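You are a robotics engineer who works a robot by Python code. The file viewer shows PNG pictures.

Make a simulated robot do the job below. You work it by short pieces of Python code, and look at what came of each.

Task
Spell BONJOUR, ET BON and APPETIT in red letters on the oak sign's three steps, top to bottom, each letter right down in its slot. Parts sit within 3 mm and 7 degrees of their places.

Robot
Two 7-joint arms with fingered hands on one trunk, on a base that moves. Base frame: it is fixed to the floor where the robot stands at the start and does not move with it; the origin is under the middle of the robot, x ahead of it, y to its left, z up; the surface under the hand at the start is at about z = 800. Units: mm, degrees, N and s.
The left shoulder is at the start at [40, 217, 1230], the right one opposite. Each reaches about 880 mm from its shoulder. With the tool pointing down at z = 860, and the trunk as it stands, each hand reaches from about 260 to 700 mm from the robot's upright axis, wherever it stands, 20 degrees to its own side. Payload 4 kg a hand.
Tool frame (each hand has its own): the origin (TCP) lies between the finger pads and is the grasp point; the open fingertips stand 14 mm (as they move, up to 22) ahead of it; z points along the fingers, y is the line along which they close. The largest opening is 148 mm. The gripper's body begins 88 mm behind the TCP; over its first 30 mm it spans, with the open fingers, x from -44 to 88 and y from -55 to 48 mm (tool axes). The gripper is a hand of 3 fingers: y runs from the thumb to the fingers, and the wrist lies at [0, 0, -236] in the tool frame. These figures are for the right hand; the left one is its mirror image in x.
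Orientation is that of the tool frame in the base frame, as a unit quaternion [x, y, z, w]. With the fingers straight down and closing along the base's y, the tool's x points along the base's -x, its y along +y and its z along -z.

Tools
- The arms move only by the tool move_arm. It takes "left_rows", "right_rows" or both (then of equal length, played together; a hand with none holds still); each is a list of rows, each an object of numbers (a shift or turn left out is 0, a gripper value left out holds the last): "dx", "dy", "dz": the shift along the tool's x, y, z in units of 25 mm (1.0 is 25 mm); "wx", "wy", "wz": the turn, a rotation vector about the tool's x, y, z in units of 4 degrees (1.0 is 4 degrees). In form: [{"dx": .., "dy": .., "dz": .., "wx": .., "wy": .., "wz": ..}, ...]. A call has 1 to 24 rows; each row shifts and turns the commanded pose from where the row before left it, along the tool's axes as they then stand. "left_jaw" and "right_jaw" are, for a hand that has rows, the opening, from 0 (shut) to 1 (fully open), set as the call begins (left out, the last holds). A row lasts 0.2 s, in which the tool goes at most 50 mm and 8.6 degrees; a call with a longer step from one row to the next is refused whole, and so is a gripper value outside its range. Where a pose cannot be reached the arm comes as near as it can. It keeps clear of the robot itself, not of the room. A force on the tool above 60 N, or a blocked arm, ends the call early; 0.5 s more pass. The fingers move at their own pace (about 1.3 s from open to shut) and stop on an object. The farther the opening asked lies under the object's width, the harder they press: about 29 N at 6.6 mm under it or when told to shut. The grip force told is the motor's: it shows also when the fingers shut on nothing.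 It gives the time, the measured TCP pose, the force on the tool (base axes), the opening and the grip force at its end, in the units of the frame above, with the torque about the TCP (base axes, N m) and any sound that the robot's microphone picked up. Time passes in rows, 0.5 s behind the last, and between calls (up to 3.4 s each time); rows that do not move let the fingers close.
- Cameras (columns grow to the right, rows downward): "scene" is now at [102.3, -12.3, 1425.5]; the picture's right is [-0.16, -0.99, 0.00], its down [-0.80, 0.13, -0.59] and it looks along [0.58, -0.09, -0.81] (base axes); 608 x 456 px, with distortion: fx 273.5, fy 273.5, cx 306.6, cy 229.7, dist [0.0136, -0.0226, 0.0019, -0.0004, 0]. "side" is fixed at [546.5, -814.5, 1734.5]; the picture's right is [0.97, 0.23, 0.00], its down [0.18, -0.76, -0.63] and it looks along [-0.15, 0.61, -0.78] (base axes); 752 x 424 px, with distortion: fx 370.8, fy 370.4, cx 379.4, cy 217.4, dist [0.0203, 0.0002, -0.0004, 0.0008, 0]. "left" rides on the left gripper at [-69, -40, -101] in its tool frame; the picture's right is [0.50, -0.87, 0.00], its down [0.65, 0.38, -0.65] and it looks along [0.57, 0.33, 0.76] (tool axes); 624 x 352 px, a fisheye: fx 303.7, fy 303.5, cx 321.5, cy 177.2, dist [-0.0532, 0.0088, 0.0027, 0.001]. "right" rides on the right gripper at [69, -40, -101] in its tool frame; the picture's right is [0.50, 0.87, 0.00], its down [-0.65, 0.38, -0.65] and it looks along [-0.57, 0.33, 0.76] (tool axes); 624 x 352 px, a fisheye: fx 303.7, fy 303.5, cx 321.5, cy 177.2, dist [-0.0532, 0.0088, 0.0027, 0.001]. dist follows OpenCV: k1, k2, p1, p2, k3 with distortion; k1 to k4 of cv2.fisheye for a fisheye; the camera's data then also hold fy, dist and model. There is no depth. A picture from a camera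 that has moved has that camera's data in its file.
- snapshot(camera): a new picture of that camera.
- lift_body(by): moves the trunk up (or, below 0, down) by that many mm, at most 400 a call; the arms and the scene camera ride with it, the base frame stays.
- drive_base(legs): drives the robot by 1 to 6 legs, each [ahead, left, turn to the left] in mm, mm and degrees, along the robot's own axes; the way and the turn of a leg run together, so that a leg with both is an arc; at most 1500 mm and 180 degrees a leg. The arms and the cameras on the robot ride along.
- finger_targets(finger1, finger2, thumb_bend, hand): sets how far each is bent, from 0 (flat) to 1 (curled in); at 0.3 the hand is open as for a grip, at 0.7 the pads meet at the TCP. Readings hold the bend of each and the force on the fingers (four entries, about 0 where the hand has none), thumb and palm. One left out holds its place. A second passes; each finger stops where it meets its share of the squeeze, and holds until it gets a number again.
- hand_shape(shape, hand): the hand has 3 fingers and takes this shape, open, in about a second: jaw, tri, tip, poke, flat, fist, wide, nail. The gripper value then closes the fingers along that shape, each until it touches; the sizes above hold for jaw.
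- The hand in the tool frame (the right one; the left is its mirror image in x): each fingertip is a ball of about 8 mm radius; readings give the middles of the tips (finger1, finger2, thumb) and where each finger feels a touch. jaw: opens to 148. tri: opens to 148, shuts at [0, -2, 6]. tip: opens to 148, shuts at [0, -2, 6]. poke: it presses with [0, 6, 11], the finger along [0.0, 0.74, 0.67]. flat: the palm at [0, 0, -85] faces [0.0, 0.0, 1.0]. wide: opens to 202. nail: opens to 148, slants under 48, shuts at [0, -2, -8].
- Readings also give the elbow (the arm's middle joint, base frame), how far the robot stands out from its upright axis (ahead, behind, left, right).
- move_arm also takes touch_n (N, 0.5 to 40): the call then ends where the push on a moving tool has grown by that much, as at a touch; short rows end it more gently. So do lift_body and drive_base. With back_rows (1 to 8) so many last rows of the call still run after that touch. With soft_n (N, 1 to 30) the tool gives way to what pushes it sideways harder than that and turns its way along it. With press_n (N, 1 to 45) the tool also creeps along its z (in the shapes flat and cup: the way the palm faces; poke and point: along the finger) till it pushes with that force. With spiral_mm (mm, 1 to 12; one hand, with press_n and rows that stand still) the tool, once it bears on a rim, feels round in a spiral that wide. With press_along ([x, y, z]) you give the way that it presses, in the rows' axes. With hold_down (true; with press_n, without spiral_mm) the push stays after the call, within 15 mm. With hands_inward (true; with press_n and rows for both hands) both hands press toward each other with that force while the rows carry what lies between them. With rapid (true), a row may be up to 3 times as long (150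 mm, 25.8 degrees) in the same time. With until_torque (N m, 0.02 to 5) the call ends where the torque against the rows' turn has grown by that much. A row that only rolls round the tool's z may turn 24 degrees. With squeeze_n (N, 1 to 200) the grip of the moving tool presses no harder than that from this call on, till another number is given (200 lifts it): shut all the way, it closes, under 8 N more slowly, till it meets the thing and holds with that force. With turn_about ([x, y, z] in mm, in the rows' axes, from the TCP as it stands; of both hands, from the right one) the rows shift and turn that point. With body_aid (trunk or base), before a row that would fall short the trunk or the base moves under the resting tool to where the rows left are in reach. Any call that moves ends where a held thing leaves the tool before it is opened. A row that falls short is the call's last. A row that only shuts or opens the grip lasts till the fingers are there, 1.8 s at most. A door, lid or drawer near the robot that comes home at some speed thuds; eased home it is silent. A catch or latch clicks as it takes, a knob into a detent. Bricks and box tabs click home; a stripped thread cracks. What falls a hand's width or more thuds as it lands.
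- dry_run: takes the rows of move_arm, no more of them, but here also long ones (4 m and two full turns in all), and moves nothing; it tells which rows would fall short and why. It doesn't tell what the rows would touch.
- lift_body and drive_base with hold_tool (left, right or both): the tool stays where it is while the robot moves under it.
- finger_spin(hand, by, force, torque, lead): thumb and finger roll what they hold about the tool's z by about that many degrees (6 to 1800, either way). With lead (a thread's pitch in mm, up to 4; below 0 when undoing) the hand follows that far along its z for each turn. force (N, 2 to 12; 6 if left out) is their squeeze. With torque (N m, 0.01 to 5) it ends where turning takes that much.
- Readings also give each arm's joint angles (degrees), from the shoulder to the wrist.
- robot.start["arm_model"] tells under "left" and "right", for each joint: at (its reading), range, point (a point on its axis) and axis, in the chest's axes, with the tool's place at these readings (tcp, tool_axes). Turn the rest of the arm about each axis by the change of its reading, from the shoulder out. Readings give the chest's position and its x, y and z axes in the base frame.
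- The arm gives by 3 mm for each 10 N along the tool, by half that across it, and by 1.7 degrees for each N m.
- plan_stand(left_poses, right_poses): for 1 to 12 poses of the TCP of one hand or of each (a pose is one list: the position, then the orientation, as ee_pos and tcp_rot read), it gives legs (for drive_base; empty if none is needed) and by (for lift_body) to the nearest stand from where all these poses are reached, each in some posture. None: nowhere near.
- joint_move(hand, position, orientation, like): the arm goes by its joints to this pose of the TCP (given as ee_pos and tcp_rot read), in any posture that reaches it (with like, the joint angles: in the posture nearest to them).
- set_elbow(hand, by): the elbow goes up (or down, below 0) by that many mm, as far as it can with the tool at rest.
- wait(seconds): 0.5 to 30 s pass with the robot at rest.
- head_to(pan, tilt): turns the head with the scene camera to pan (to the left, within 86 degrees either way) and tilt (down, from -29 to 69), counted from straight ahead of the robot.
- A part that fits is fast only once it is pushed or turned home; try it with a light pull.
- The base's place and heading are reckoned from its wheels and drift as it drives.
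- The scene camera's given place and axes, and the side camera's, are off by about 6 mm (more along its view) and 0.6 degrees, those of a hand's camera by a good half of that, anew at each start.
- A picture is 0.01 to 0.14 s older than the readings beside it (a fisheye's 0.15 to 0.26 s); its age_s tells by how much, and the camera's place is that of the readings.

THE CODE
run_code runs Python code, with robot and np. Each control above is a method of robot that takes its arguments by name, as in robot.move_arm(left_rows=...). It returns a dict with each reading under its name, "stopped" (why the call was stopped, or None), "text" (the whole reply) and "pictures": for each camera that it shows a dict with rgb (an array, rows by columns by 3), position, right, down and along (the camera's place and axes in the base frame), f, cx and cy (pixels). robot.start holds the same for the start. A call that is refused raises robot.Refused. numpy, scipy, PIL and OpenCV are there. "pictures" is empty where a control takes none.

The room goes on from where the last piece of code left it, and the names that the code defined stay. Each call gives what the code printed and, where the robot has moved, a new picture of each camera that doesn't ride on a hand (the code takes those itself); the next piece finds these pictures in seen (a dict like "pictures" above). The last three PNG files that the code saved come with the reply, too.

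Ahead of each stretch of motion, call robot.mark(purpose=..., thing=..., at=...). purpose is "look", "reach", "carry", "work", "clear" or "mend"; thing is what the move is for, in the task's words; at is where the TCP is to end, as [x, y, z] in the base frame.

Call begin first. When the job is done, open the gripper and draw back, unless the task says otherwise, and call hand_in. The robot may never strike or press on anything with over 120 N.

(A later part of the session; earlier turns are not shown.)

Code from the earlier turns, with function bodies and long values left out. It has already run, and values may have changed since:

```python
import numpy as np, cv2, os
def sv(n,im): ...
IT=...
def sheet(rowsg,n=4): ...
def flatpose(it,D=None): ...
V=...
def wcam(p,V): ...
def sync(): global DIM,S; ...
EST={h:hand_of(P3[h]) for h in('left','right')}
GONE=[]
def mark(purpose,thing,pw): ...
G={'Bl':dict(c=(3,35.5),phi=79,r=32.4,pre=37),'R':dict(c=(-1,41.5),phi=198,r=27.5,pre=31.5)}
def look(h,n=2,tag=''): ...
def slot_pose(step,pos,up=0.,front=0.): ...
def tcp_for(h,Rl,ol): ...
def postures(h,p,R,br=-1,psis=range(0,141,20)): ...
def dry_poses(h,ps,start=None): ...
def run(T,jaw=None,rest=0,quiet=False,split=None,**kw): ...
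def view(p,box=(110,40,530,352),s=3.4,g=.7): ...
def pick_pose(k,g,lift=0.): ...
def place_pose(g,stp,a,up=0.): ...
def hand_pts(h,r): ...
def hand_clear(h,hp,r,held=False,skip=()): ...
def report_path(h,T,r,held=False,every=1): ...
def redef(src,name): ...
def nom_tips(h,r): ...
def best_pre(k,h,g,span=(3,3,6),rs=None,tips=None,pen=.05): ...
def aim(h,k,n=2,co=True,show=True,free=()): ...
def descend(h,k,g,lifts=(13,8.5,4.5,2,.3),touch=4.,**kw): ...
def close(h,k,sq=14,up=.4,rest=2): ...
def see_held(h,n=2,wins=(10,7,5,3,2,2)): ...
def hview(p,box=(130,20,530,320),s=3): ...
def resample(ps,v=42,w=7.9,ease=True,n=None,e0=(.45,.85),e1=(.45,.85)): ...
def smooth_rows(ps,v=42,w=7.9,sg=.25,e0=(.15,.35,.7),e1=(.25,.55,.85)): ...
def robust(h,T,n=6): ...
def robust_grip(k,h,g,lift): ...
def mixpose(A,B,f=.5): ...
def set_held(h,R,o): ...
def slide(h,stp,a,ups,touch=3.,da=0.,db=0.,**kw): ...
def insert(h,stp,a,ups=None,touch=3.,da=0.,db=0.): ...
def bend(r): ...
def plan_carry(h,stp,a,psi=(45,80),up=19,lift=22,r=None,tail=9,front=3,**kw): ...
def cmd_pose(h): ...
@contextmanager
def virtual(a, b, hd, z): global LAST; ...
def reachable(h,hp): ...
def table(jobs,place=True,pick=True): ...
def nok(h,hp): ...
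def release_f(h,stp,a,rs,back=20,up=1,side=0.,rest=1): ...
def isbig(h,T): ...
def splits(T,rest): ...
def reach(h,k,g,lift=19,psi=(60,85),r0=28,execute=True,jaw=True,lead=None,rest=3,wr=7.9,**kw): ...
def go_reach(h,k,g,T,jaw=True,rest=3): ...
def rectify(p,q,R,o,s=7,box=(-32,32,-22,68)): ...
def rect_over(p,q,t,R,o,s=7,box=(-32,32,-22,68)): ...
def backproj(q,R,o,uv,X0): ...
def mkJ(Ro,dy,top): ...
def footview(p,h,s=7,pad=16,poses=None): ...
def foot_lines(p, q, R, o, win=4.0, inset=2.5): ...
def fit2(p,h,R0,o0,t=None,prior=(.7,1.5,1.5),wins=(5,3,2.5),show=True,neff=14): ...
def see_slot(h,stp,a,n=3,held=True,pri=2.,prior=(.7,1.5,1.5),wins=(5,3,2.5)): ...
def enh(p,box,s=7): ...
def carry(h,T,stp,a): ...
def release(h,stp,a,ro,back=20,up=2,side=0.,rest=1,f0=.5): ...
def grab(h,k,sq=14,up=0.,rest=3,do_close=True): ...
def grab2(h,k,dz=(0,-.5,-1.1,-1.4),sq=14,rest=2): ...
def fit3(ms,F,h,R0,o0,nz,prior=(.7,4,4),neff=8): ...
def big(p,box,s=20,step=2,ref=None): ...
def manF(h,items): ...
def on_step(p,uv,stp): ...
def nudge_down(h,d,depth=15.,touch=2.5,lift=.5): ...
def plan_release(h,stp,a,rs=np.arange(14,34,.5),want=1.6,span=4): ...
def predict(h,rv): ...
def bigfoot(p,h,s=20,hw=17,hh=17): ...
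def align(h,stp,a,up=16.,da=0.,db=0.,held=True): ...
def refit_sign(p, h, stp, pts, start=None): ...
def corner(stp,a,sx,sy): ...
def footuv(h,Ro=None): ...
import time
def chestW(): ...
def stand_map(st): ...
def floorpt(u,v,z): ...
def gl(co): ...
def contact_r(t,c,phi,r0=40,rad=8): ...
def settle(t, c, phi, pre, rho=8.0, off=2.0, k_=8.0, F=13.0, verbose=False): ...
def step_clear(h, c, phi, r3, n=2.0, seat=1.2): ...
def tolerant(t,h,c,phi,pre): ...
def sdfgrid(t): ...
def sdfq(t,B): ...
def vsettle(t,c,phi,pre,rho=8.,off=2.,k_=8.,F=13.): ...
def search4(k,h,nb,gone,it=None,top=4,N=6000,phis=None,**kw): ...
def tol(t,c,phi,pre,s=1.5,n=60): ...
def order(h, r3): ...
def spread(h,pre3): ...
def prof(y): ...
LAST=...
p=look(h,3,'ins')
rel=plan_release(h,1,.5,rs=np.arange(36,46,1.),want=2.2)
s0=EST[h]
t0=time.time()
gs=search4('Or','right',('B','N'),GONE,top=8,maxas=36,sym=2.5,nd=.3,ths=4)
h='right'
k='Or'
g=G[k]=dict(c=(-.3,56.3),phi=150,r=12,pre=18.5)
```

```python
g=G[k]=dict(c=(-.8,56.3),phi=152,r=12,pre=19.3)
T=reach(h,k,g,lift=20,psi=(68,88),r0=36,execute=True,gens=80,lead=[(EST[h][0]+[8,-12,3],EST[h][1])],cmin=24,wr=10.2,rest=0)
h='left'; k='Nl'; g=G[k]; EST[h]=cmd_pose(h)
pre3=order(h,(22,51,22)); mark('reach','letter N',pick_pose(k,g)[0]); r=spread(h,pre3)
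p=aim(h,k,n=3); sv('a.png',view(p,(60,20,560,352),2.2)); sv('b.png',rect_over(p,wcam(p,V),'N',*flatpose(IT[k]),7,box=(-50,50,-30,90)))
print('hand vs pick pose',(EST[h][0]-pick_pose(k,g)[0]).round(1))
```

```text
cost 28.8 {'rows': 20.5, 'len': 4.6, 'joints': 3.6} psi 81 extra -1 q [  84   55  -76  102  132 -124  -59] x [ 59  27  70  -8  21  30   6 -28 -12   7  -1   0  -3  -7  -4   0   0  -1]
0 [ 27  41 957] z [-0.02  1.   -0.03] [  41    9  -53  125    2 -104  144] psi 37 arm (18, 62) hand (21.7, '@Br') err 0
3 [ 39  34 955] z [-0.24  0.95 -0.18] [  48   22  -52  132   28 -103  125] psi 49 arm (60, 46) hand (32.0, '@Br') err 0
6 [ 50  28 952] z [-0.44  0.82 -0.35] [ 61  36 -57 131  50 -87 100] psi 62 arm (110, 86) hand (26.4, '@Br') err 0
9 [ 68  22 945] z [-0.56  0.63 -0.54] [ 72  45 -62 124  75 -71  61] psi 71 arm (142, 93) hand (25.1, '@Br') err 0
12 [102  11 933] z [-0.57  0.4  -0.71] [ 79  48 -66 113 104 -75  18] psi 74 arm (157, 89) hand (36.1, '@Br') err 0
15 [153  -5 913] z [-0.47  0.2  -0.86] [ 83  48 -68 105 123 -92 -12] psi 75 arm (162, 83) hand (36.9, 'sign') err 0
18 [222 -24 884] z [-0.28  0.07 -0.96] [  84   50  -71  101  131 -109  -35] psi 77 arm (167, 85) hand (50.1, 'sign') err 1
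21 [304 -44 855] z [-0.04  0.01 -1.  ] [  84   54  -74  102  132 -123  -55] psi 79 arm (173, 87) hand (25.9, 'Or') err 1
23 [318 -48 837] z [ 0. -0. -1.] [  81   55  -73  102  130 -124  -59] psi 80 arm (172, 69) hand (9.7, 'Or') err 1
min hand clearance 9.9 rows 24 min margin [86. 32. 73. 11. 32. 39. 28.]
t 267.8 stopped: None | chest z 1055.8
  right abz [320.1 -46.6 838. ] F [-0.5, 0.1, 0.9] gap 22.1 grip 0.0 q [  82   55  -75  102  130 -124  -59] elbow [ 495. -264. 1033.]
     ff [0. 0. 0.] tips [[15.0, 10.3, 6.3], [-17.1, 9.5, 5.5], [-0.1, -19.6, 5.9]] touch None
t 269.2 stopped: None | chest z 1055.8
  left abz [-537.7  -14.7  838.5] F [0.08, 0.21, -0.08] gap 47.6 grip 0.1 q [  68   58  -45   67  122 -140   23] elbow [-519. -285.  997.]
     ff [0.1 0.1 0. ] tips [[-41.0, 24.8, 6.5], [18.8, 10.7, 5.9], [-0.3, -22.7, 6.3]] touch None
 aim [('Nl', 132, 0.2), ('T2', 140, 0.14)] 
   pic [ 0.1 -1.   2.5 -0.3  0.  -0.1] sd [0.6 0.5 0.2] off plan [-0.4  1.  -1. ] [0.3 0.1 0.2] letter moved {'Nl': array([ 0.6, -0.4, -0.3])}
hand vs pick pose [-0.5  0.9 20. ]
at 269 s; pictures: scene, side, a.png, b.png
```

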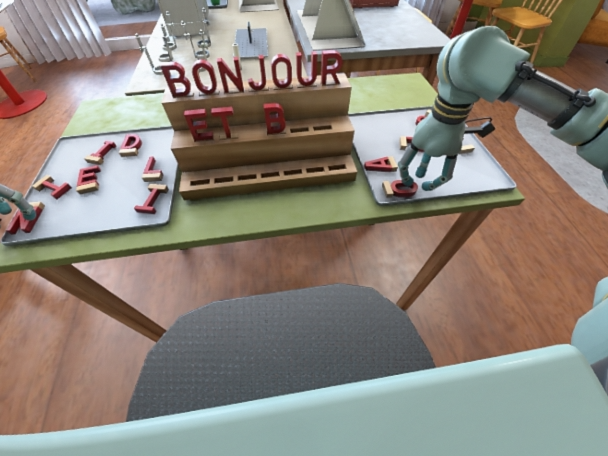

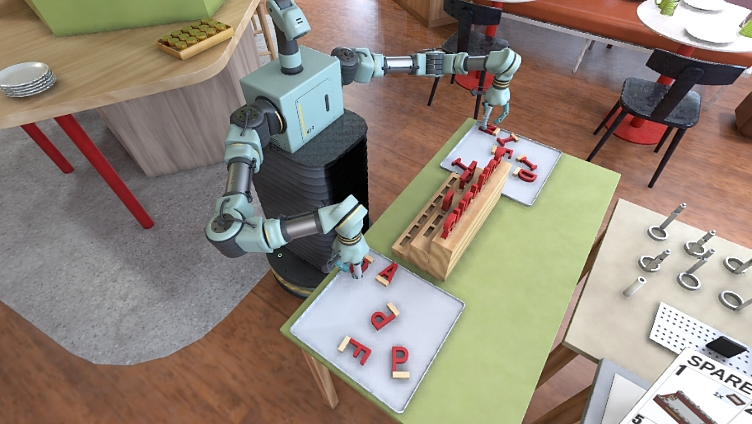

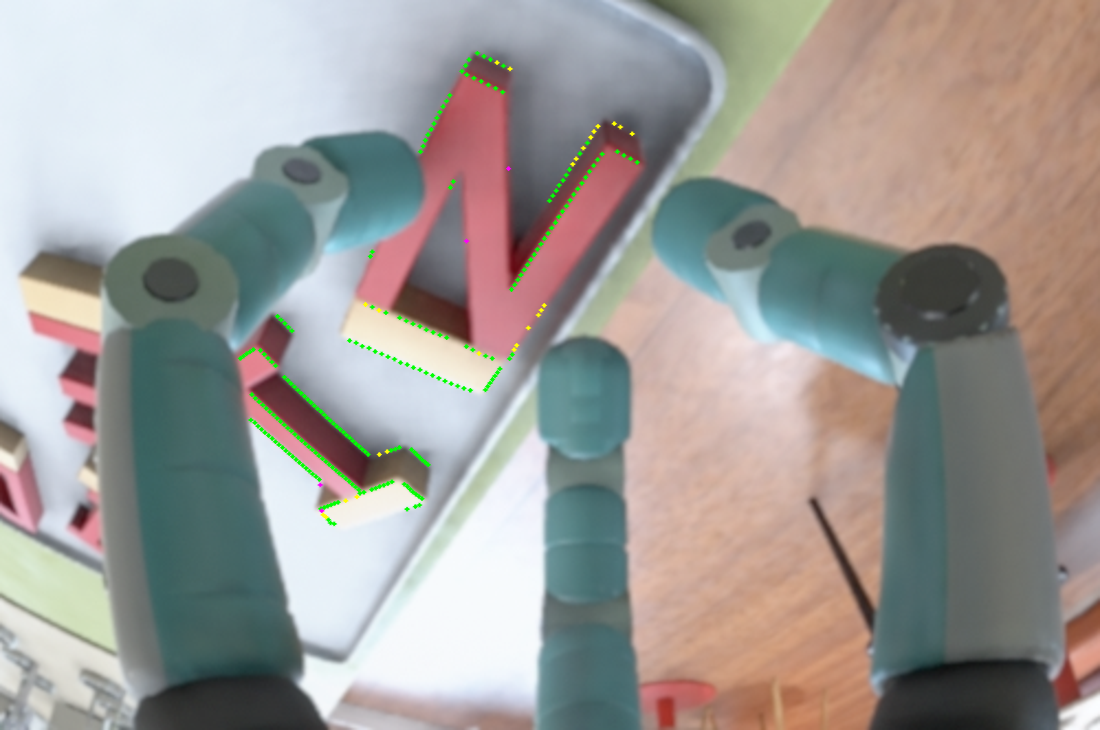

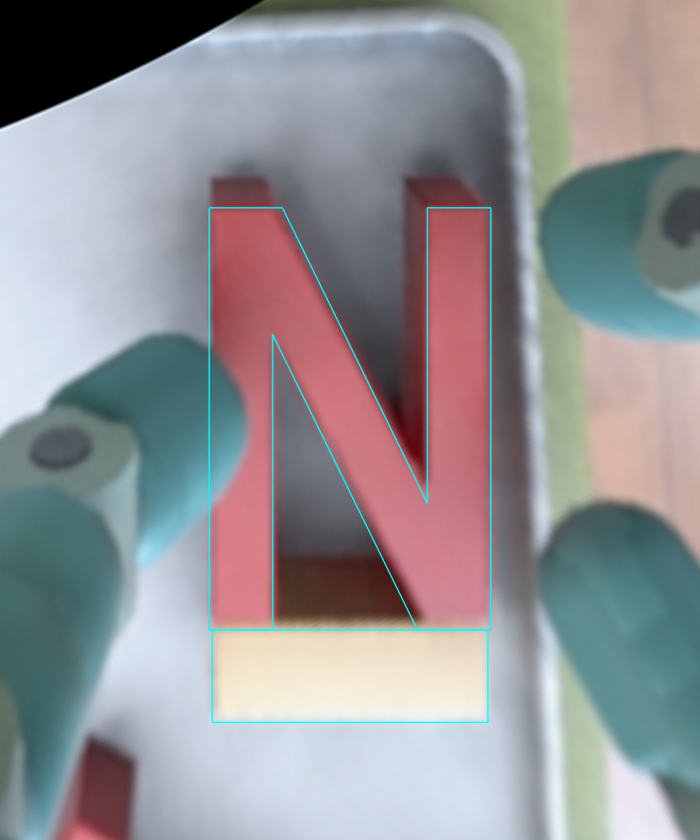

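```python
Rl,ol=flatpose(IT[k]); ex_=Rl[:,0]
def slid(l,s): hp=pick_pose(k,g,l); return (hp[0]-s*ex_,hp[1])
T=[slid(*x) for x in((16,-.5),(12.5,-.5),(10.8,.5),(10.6,4.5),(10.6,10),(10.4,15),(9.6,18.6),(7,19),(4.2,18.2),(2.6,17.4),(1.7,17))]
tr=np.linalg.norm(np.array(LAST[h+'_fingertips'])[:,:2],axis=1); P,rr=hand_pts(h,tr)
for hp in T:
    X=((hp[0]+P[:39]@hp[1].T)-ol)@Rl; xr=26.5+(57-X[:,1])*.042; dx=np.maximum(np.maximum(xr-X[:,0],X[:,0]-xr-3),0); print(round(float((np.hypot(dx,np.maximum(X[:,2]+5.5,0))-rr[:39]).min()),1),end=' ')
print(dry_poses(h,T,EST[h]))
r=run({h:T},touch_n=4,rest=2)
old=V['it_'+k].copy(); V['it_'+k][:2]-=16.5*ex_[:2]; sync()
p=aim(h,k,n=2); sv('b.png',rect_over(p,wcam(p,V),'N',*flatpose(IT[k]),7,box=(-50,50,-30,90)))
print('hand vs pick pose',((EST[h][0]-pick_pose(k,g)[0])@Rl).round(1),IT[k])
```

```text
7.9 4.4 2.7 2.5 4.0 6.9 9.2 8.2 6.5 5.0 4.3 every row is in reach
t 272.0 stopped: None | chest z 1055.8
  left abz [-519.4  -17.4  820.1] F [0.01, 0.14, -0.13] gap 51.6 grip 0.1 q [  65   58  -45   72  121 -137   24] elbow [-518. -292.  987.]
     ff [0.  0.1 0. ] tips [[-44.7, 26.1, 5.8], [18.8, 10.7, 5.9], [-0.3, -22.7, 6.3]] touch None
 aim [('Nl', 176, 0.22), ('T2', 158, 0.17)] 
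   pic [ 0.6  0.6  2.6 -0.2 -0.1 -0.2] sd [0.6 0.4 0.2] off plan [-0.   0.   0.1] [ 0.1 -0.2 -0.1] letter moved {'Nl': array([-0.6,  0. ,  0.2])}
hand vs pick pose [-1.  -0.1  1.8] ('N', -500.6777794301443, 21.1028026546234, 177.51857056752175)
at 272 s; pictures: scene, side, b.png
```

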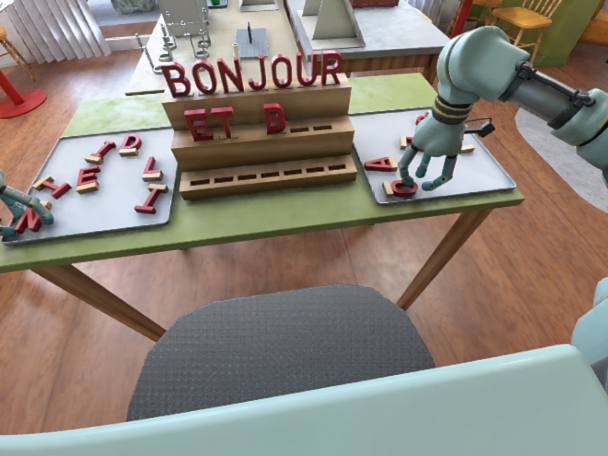

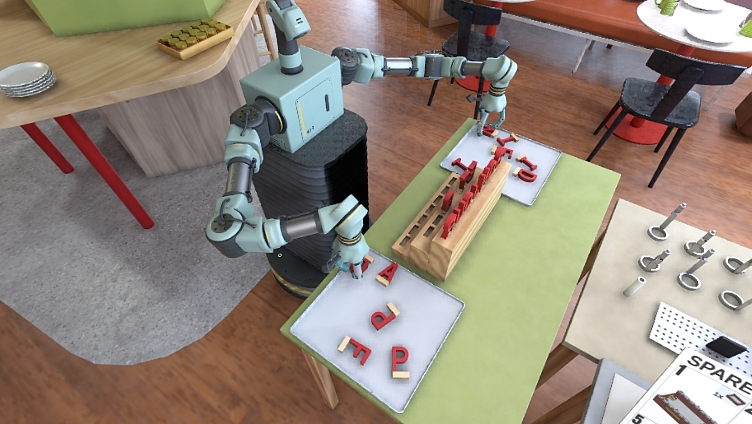

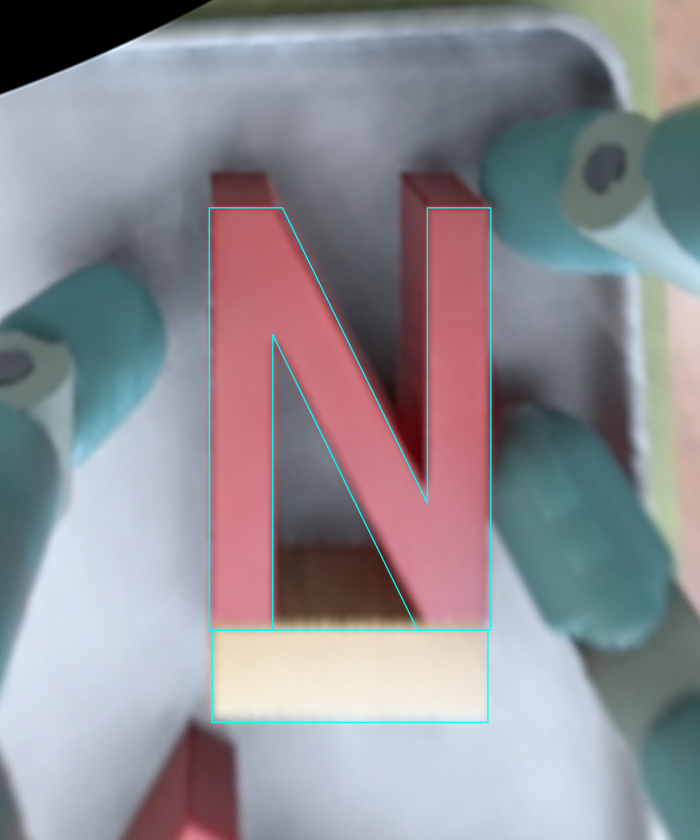

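```python
p=grab2(h,k,dz=(-.4,-1.0,-1.5,-1.8),rest=3)
```

```text
t 274.5 stopped: None | chest z 1055.8
  left abz [-519.1  -18.1  819. ] F [0.25, -0.45, 1.48] gap 25.4 grip 14.1 q [  65   58  -45   72  121 -136   24] elbow [-520. -291.  981.]
     ff [15.  16.1  0. ] tips [[-40.3, 21.0, 6.0], [6.6, -0.1, 4.5], [0.0, -8.8, 3.6]] touch [[-37.1, 19.1, 6.8], [2.9, -0.5, 4.1], None]
 grab Nl [('T2', 143)] hand off plan [ 0.  -0.8  0.8]
   shift in closing [1.2 4.3 0. ] [ 0.  -0.   6.2]
 fit2 red 151 pts 0.41 px bias -0.5/-0.5 foot [('bot', -0.0), ('bot', -0.1), ('top', -0.0), ('top', 0.0), ('L', 0.2), ('R', 0.1)] moved [-0.3 -1.6  0.2] [ 0.1 -0.1 -0.4]
   TCP in letter [20.7 31.5  0.6] tips in letter [[-24.3, 38.8, -3.9], [25.9, 27.7, -4.1], [25.9, 38.6, -3.1]] bend [0.5, 0.71, 0.67]
at 274 s; pictures: scene, side, b.png
```

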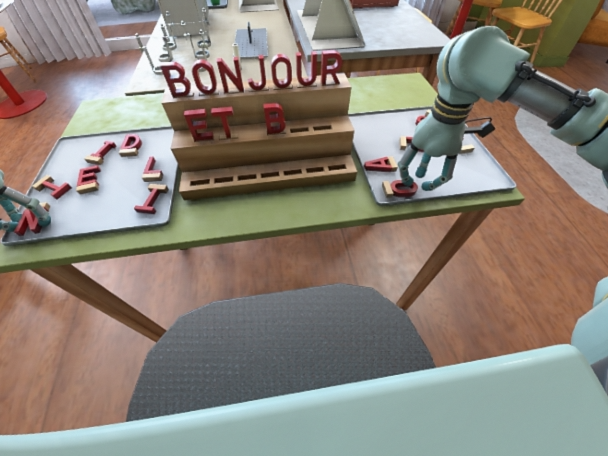

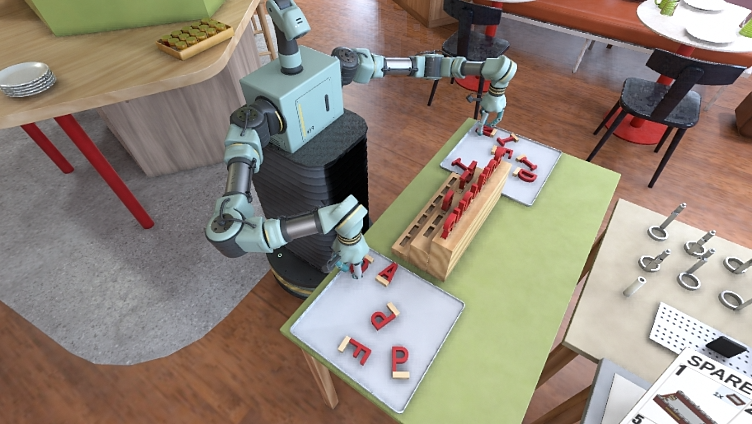

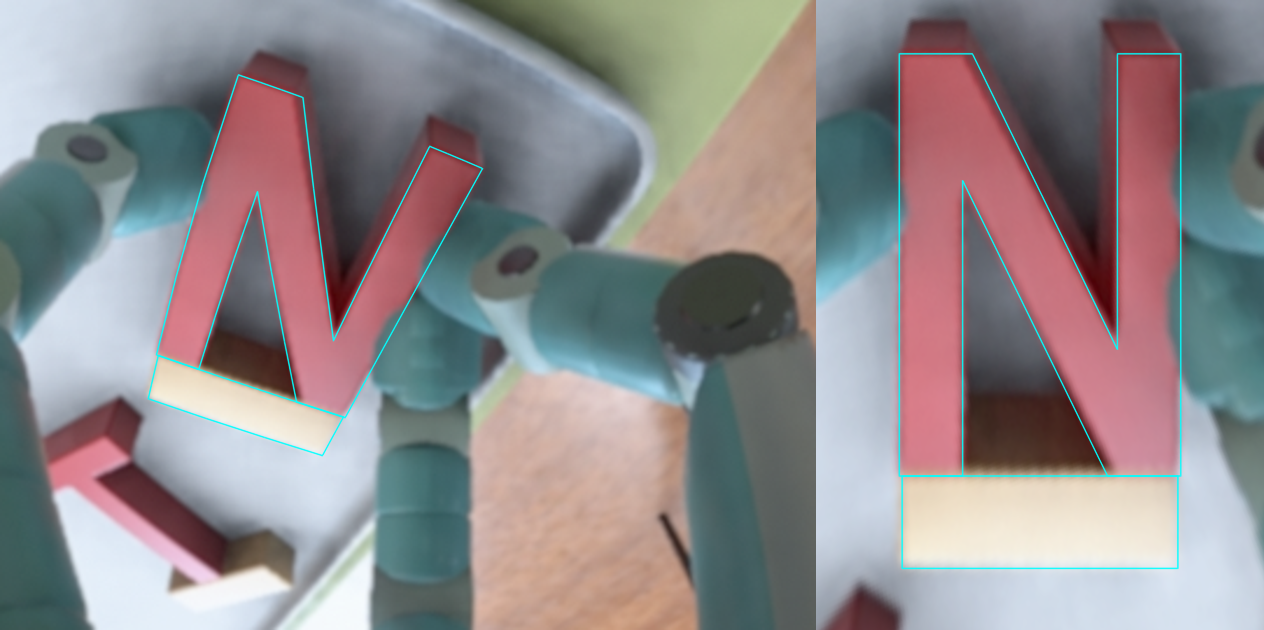

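```python
tr=np.linalg.norm(np.array(LAST[h+'_fingertips'])[:,:2],axis=1)
gl_=tcp_for(h,*slot_pose(1,2.5,1.2)); print(hand_clear(h,gl_,tr)); postures(h,*gl_,psis=range(55,125,10))
T=plan_carry(h,1,2.5,psi=(80,100),up=19,gens=90,cmin=24,wr=9)
```

```text
(1.1, 'sign')
  psi 55 [  57.  -12.  -77.   86.    0. -111. -106.] margin 11.0 clear (-16, 37)
  psi 65 [  63.  -11.  -84.   86.   10. -117.  -96.] margin 12.0 clear (-1, 41)
  psi 75 [  69.  -11.  -91.   86.   20. -121.  -87.] margin 12.0 clear (15, 41)
  psi 85 [  75.  -11.  -98.   86.   30. -125.  -77.] margin 12.0 clear (31, 41)
  psi 95 [  81.  -12. -104.   86.   39. -127.  -68.] margin 11.0 clear (46, 41)
  psi 105 [  87.  -14. -111.   86.   48. -127.  -60.] margin 9.0 clear (48, 41)
  psi 115 [  93.  -16. -118.   86.   55. -126.  -54.] margin 7.0 clear (44, 41)
cost 44.1 {'rows': 21.9, 'len': 10.0, 'joints': 2.7, 'oth': 9.3, 'bend': 0.1} psi 100 extra 1 q [  87  -13 -105   88   47 -129  -65] x [ 58 -90  53  13  27 -13  17   7   5  -1   4  -3   8 -10   8   0   1   0]
0 [-520  -17  824] z [ 0. -0. -1.] [  66   58  -46   72  122 -137   25] psi 63 arm (169, 57) hand (6.0, 'table') err 0
3 [-491  -15  850] z [-0.1   0.11 -0.99] [  65   60  -45   87  119 -138   23] psi 64 arm (172, 83) hand (25.2, 'table') err 0
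6 [-435   -6  875] z [-0.22  0.31 -0.93] [  63   58  -43  106  112 -139   16] psi 64 arm (168, 101) hand (39.8, 'table') err 0
9 [-366    7  901] z [-0.27  0.5  -0.82] [  64   52  -45  118  106 -144    8] psi 62 arm (155, 116) hand (59.8, 'table') err 0
12 [-282   23  922] z [-0.23  0.69 -0.69] [  64   43  -47  126   97 -150   -4] psi 60 arm (132, 105) hand (52.1, 'sign') err 1
15 [-184   33  940] z [-0.14  0.84 -0.53] [  62   31  -51  131   82 -151  -24] psi 57 arm (99, 73) hand (27.6, 'sign') err 1
18 [-72  28 962] z [-0.05  0.94 -0.34] [  67   19  -66  130   66 -151  -40] psi 63 arm (72, 64) hand (30.9, '@Tr') err 1
21 [ 49  28 974] z [-0.    0.99 -0.16] [  77    4  -86  116   55 -147  -51] psi 78 arm (59, 97) hand (32.2, 'sign') err 1
24 [140  65 958] z [-0.03  1.   -0.01] [  86  -11 -104   91   48 -131  -63] psi 98 arm (54, 62) hand (15.3, 'sign') err 1
26 [148  73 946] z [-0.03  1.    0.  ] [  86  -13 -107   87   46 -128  -65] psi 101 arm (50, 49) hand (5.4, 'sign') err 1
min clearance (5.4, 'sign') rows 27 min margin [ 83.  10.  40.  13.  40.  12. 107.] max step 10.0
at 274 s; pictures: scene, side
```

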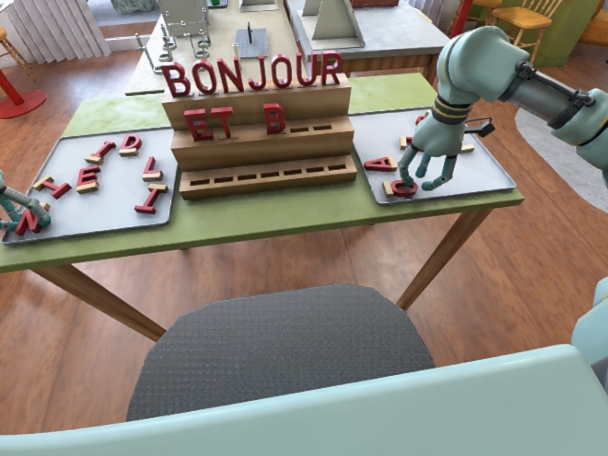

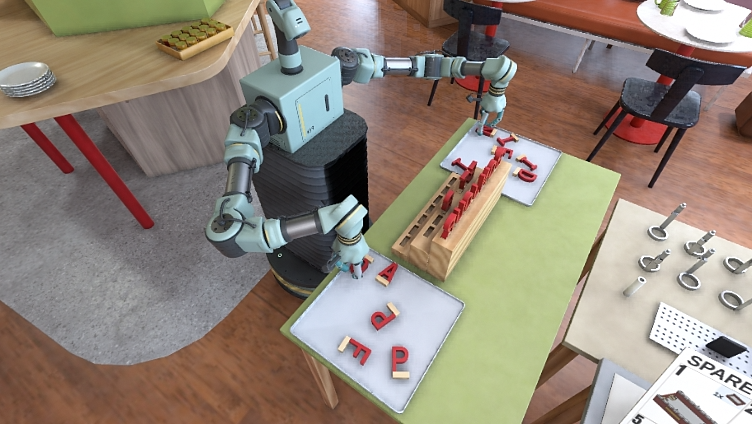

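```python
T2_=resample([EST[h]]+T,v=47,w=10.8,e0=(.15,.35,.7),e1=(.12,.3,.6,.9)); print(len(T2_))
Q=report_path(h,T2_,tr,held=True,every=4); hc=[hand_clear(h,hp,tr,True) for hp in T2_]; print(min(hc[2:-2]))
Pl,rl=hand_pts(h,tr); Pr,rr=hand_pts('right',19.3); Xr=EST['right'][0]+Pr@EST['right'][1].T
print('gap to the right hand',min((np.linalg.norm((hp[0]+Pl@hp[1].T)[:,None]-Xr,axis=-1)-rl[:,None]-rr).min() for hp in T2_))
assert len(T2_)<=24
p=carry(h,T2_,1,2.5)
```

```text
23
0 [-520  -17  825] z [ 0. -0. -1.] [  66   58  -46   72  122 -138   25] psi 63 arm (169, 58) hand (6.9, 'table') err 0
4 [-461  -11  864] z [-0.18  0.22 -0.96] [  63   59  -43   98  115 -138   19] psi 64 arm (171, 93) hand (32.3, 'table') err 0
8 [-349   10  906] z [-0.27  0.54 -0.8 ] [  64   51  -45  120  104 -145    6] psi 62 arm (151, 119) hand (59.7, 'T1') err 0
12 [-198   32  938] z [-0.15  0.82 -0.55] [  62   32  -50  130   84 -152  -21] psi 57 arm (103, 78) hand (26.4, 'sign') err 1
16 [-17  24 970] z [-0.02  0.97 -0.26] [  71   12  -75  125   61 -151  -45] psi 68 arm (63, 72) hand (36.2, '@Tr') err 1
20 [138  64 959] z [-0.02  1.   -0.01] [  86  -10 -103   92   48 -132  -63] psi 98 arm (55, 64) hand (15.6, 'sign') err 1
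22 [148  73 946] z [-0.03  1.    0.  ] [  86  -13 -107   87   46 -128  -65] psi 101 arm (50, 49) hand (5.4, 'sign') err 1
(15.6, 'sign')
gap to the right hand 61.1422602891266
t 280.9 stopped: None | chest z 1054.7
  left abz [148.7  72.4 947.2] F [-0.22, 0.08, -0.23] gap 25.1 grip 14.9 q [  86  -12 -106   88   46 -128  -64] elbow [-117. -145. 1027.]
     ff [12.4 16.6  0. ] tips [[-40.3, 21.0, 6.0], [6.6, -0.1, 4.5], [0.0, -8.8, 3.6]] touch [[-35.7, 18.7, 5.0], [2.5, 0.2, 4.4], None]
 fit2 red 137 pts 0.40 px bias -0.3/-0.1 foot [('bot', -0.1), ('bot', 0.0), ('top', -0.1), ('top', 0.1), ('L', -0.2), ('R', 0.3)] moved [ 1.1 -0.3 -0.2] [-0.3  0.3 -0.8]
 sign 65 pts 0.09 px pic [-0.2  0.6  1.6  0.1 -0.1  0.1] sd [0.4 0.4 0.3] off plan [-0.5 -0.7 -1.4]
    foot bottom vs slot mouth (a,b,z) [-0.8  0.4  4.9] tilt about a,b,z [ 1.1  0.2 -0.4]
at 281 s; pictures: scene, side, b.png, a.png
```

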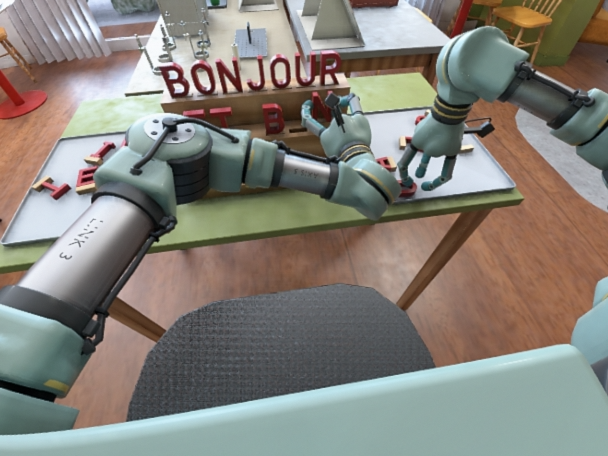

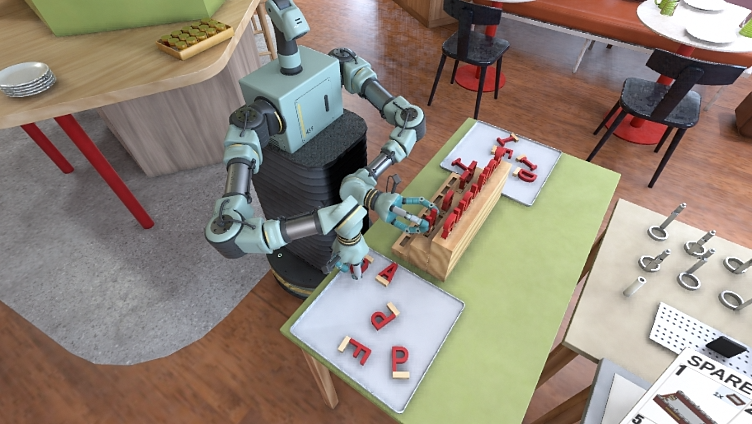

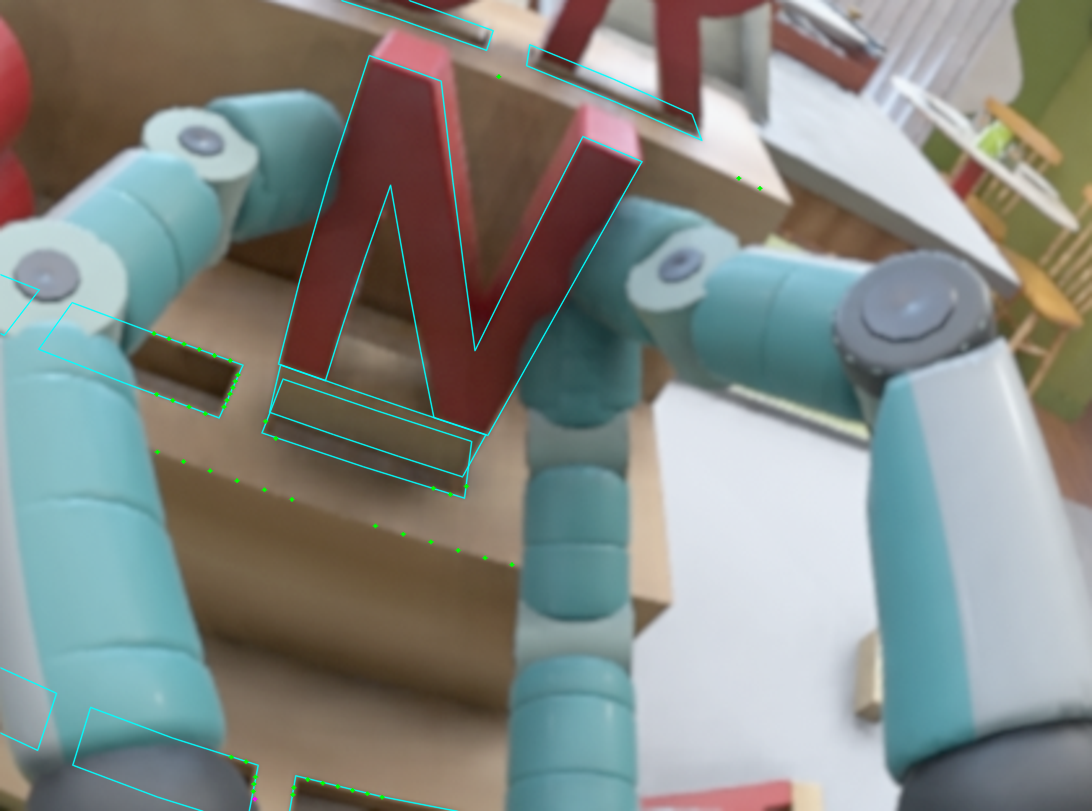

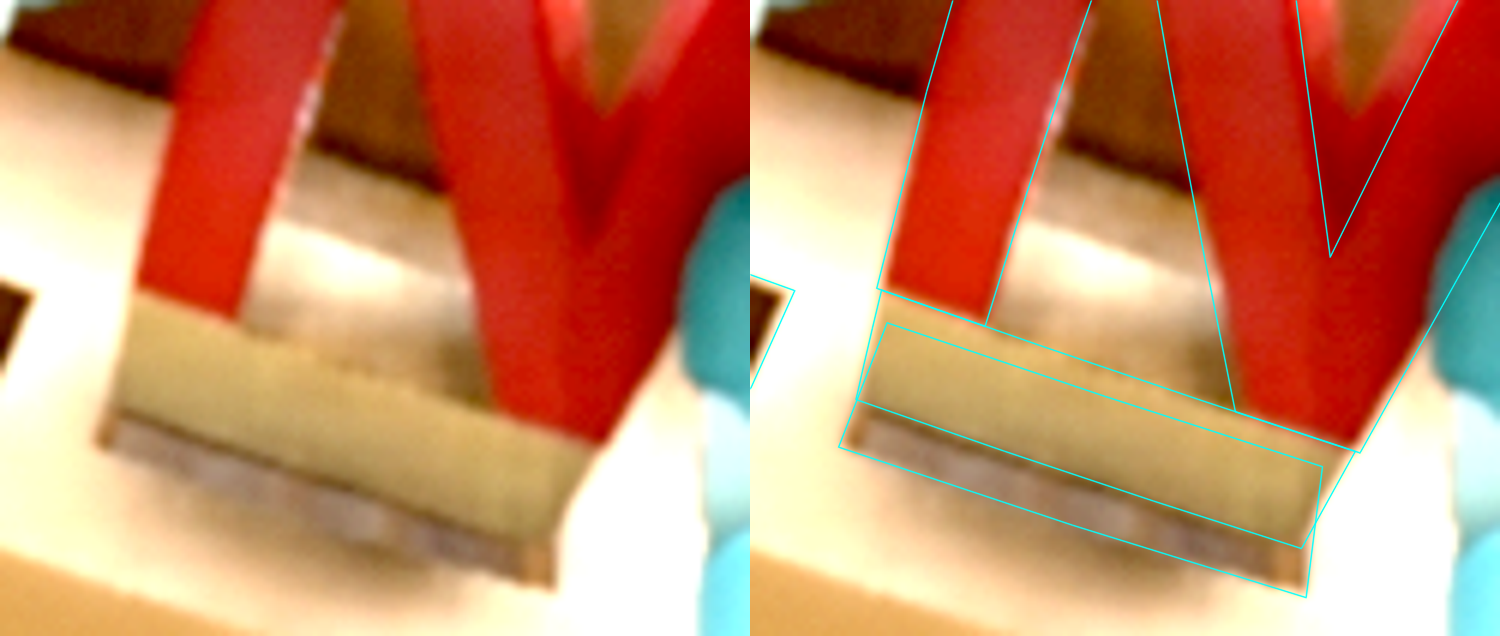

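```python
r=insert(h,1,2.5,ups=[17.2,16,14.8,13.7,12.5,11.2,9,6,3.5,2,1,0,-1,-2,-3],touch=2.5)
p=look(h,3,'ins'); sv('a.png',big(p,(195,150,355,270),8,4,(205,180,300,240)))
```

```text
t 282.9 stopped: stopped in row 7 (left hand): the force on the tool changed by as much as was asked; the commanded pose now lies on the row's line, as far along as the tool got | chest z 1054.5
  left abz [149.4  73.7 941.2] F [0.0, 0.3, -0.2] gap 25.1 grip 14.5 q [  86  -13 -106   87   47 -128  -65] elbow [-111. -142. 1022.]
     ff [12.7 16.7  0. ] tips [[-40.3, 21.0, 6.0], [6.6, -0.1, 4.5], [0.0, -8.8, 3.6]] touch [[-36.2, 18.9, 4.7], [2.2, -0.5, 4.5], None]
!! left stopped in row 7 (left hand): the force on the tool changed by as much as was asked; the commanded pose now lies on the row's line, as far along as the tool got off by [ 1.    0.69 17.23]
   went down 6.0 -> foot bottom at -1.1
at 283 s; pictures: scene, side, a.png
```

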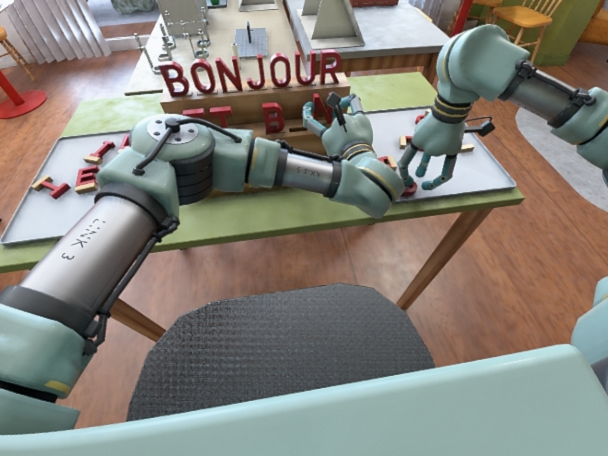

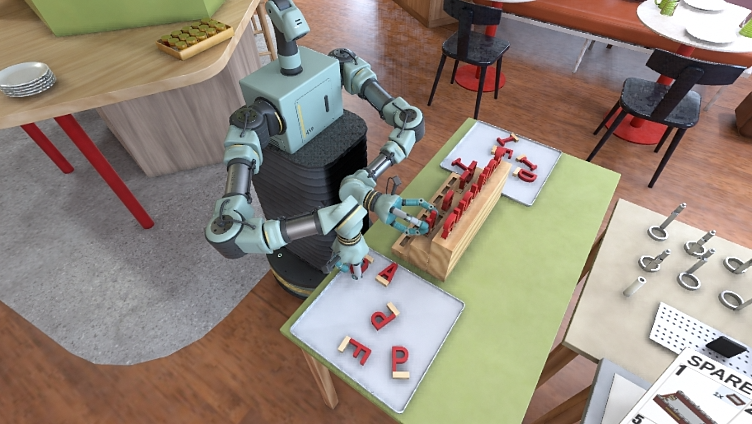

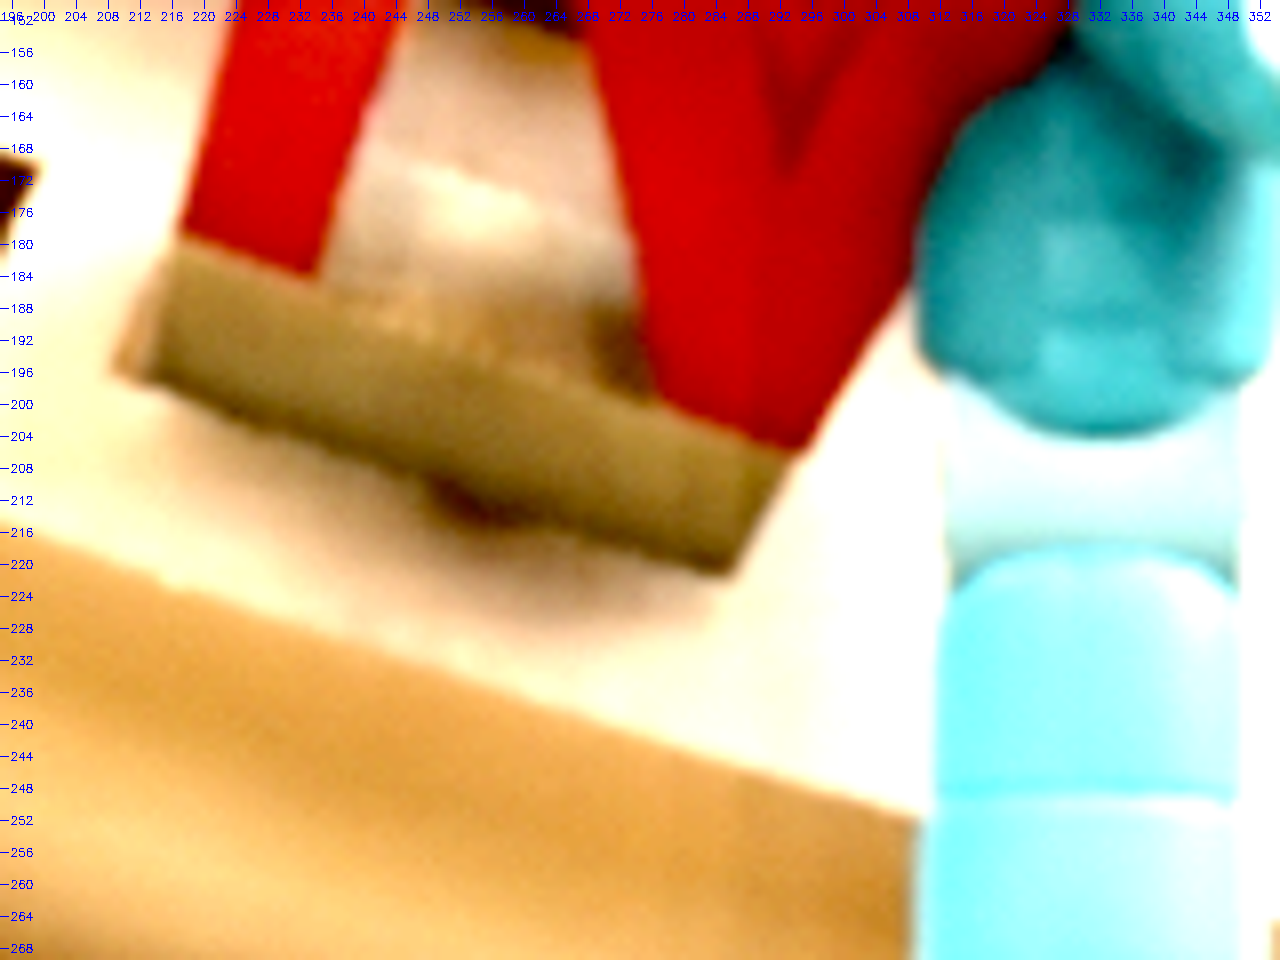

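```python
EST[h]=cmd_pose(h); p=see_slot(h,1,2.5,n=8,prior=(.5,2,2.5)); sv('a.png',footview(p,h,7)); sv('b.png',bigfoot(p,h,22))
```

```text
fit2 red 140 pts 0.37 px bias -0.2/0.1 foot [('bot', -0.3), ('bot', -0.1), ('top', -0.3), ('top', 0.0), ('L', 0.1), ('R', 0.5)] moved [-0.3  0.  -0.7] [-0.5 -0.2 -0.1]
 sign 62 pts 0.1 px pic [-0.2  1.3  2.1  0.1 -0.   0.1] sd [0.4 0.4 0.3] off plan [ 1.5 -0.3 -2.3]
    foot bottom vs slot mouth (a,b,z) [ 0.9  0.2 -1. ] tilt about a,b,z [-0.5  0.6  0.2]
at 283 s; pictures: scene, side, a.png, b.png
```

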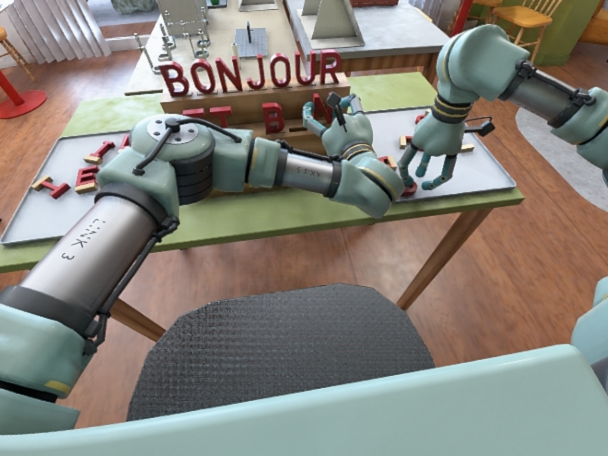

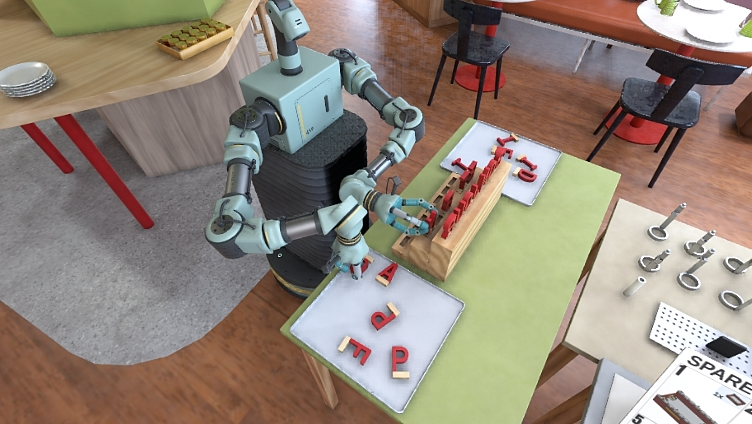

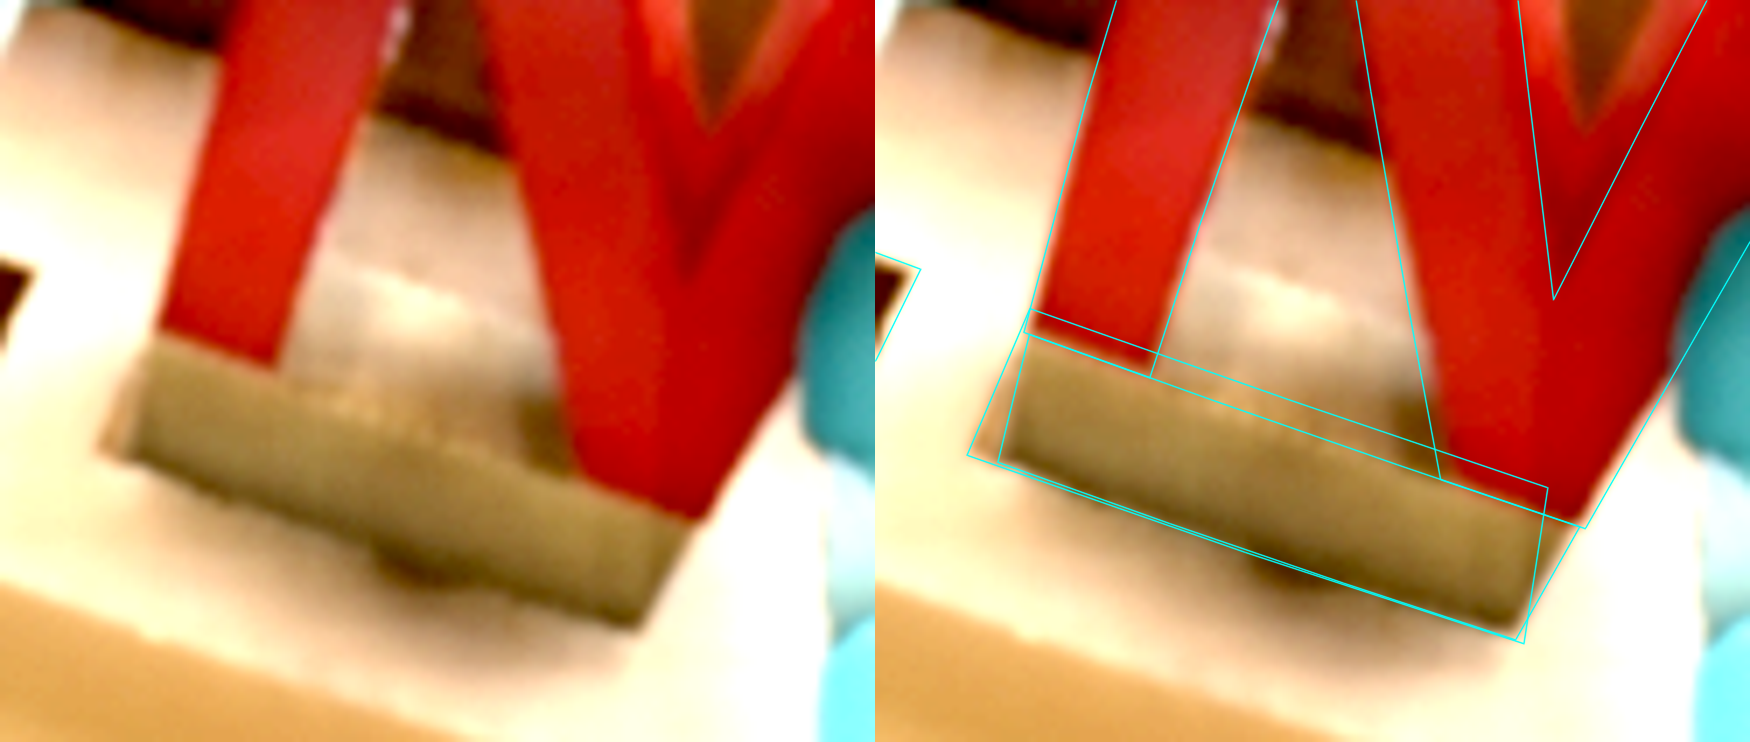

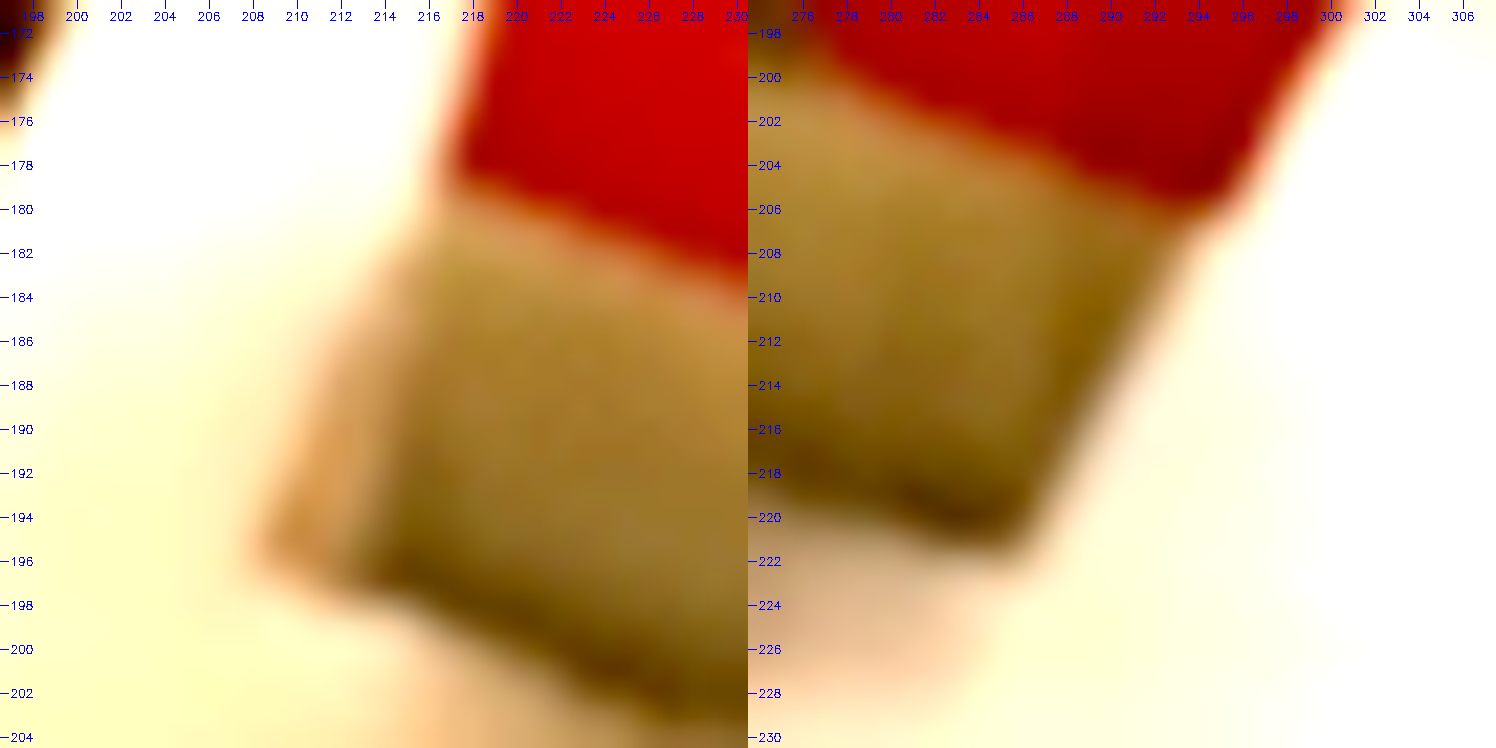

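```python
r=nudge_down(h,(-1.1,.7),depth=15,touch=2.5,lift=.6)
p=look(h,3,'ins'); sv('a.png',big(p,(195,130,355,270),7,4,(205,150,300,240)))
```

```text
t 286.1 stopped: stopped in row 13 (left hand): the force on the tool changed by as much as was asked; the commanded pose now lies on the row's line, as far along as the tool got | chest z 1054.6
  left abz [146.5  74.  930.6] F [0.3, -0.6, 1.0] gap 25.0 grip 13.9 q [  85  -13 -107   86   46 -128  -64] elbow [-115. -147. 1016.]
     ff [12.3 17.1  0. ] tips [[-40.3, 21.0, 6.0], [6.6, -0.1, 4.5], [0.0, -8.8, 3.6]] touch [[-36.2, 18.6, 5.0], [2.6, -0.3, 3.8], None]
!! left stopped in row 13 (left hand): the force on the tool changed by as much as was asked; the commanded pose now lies on the row's line, as far along as the tool got off by [-2.3  -0.19  6.22]
   went down 10.6
at 286 s; pictures: scene, side, a.png
```

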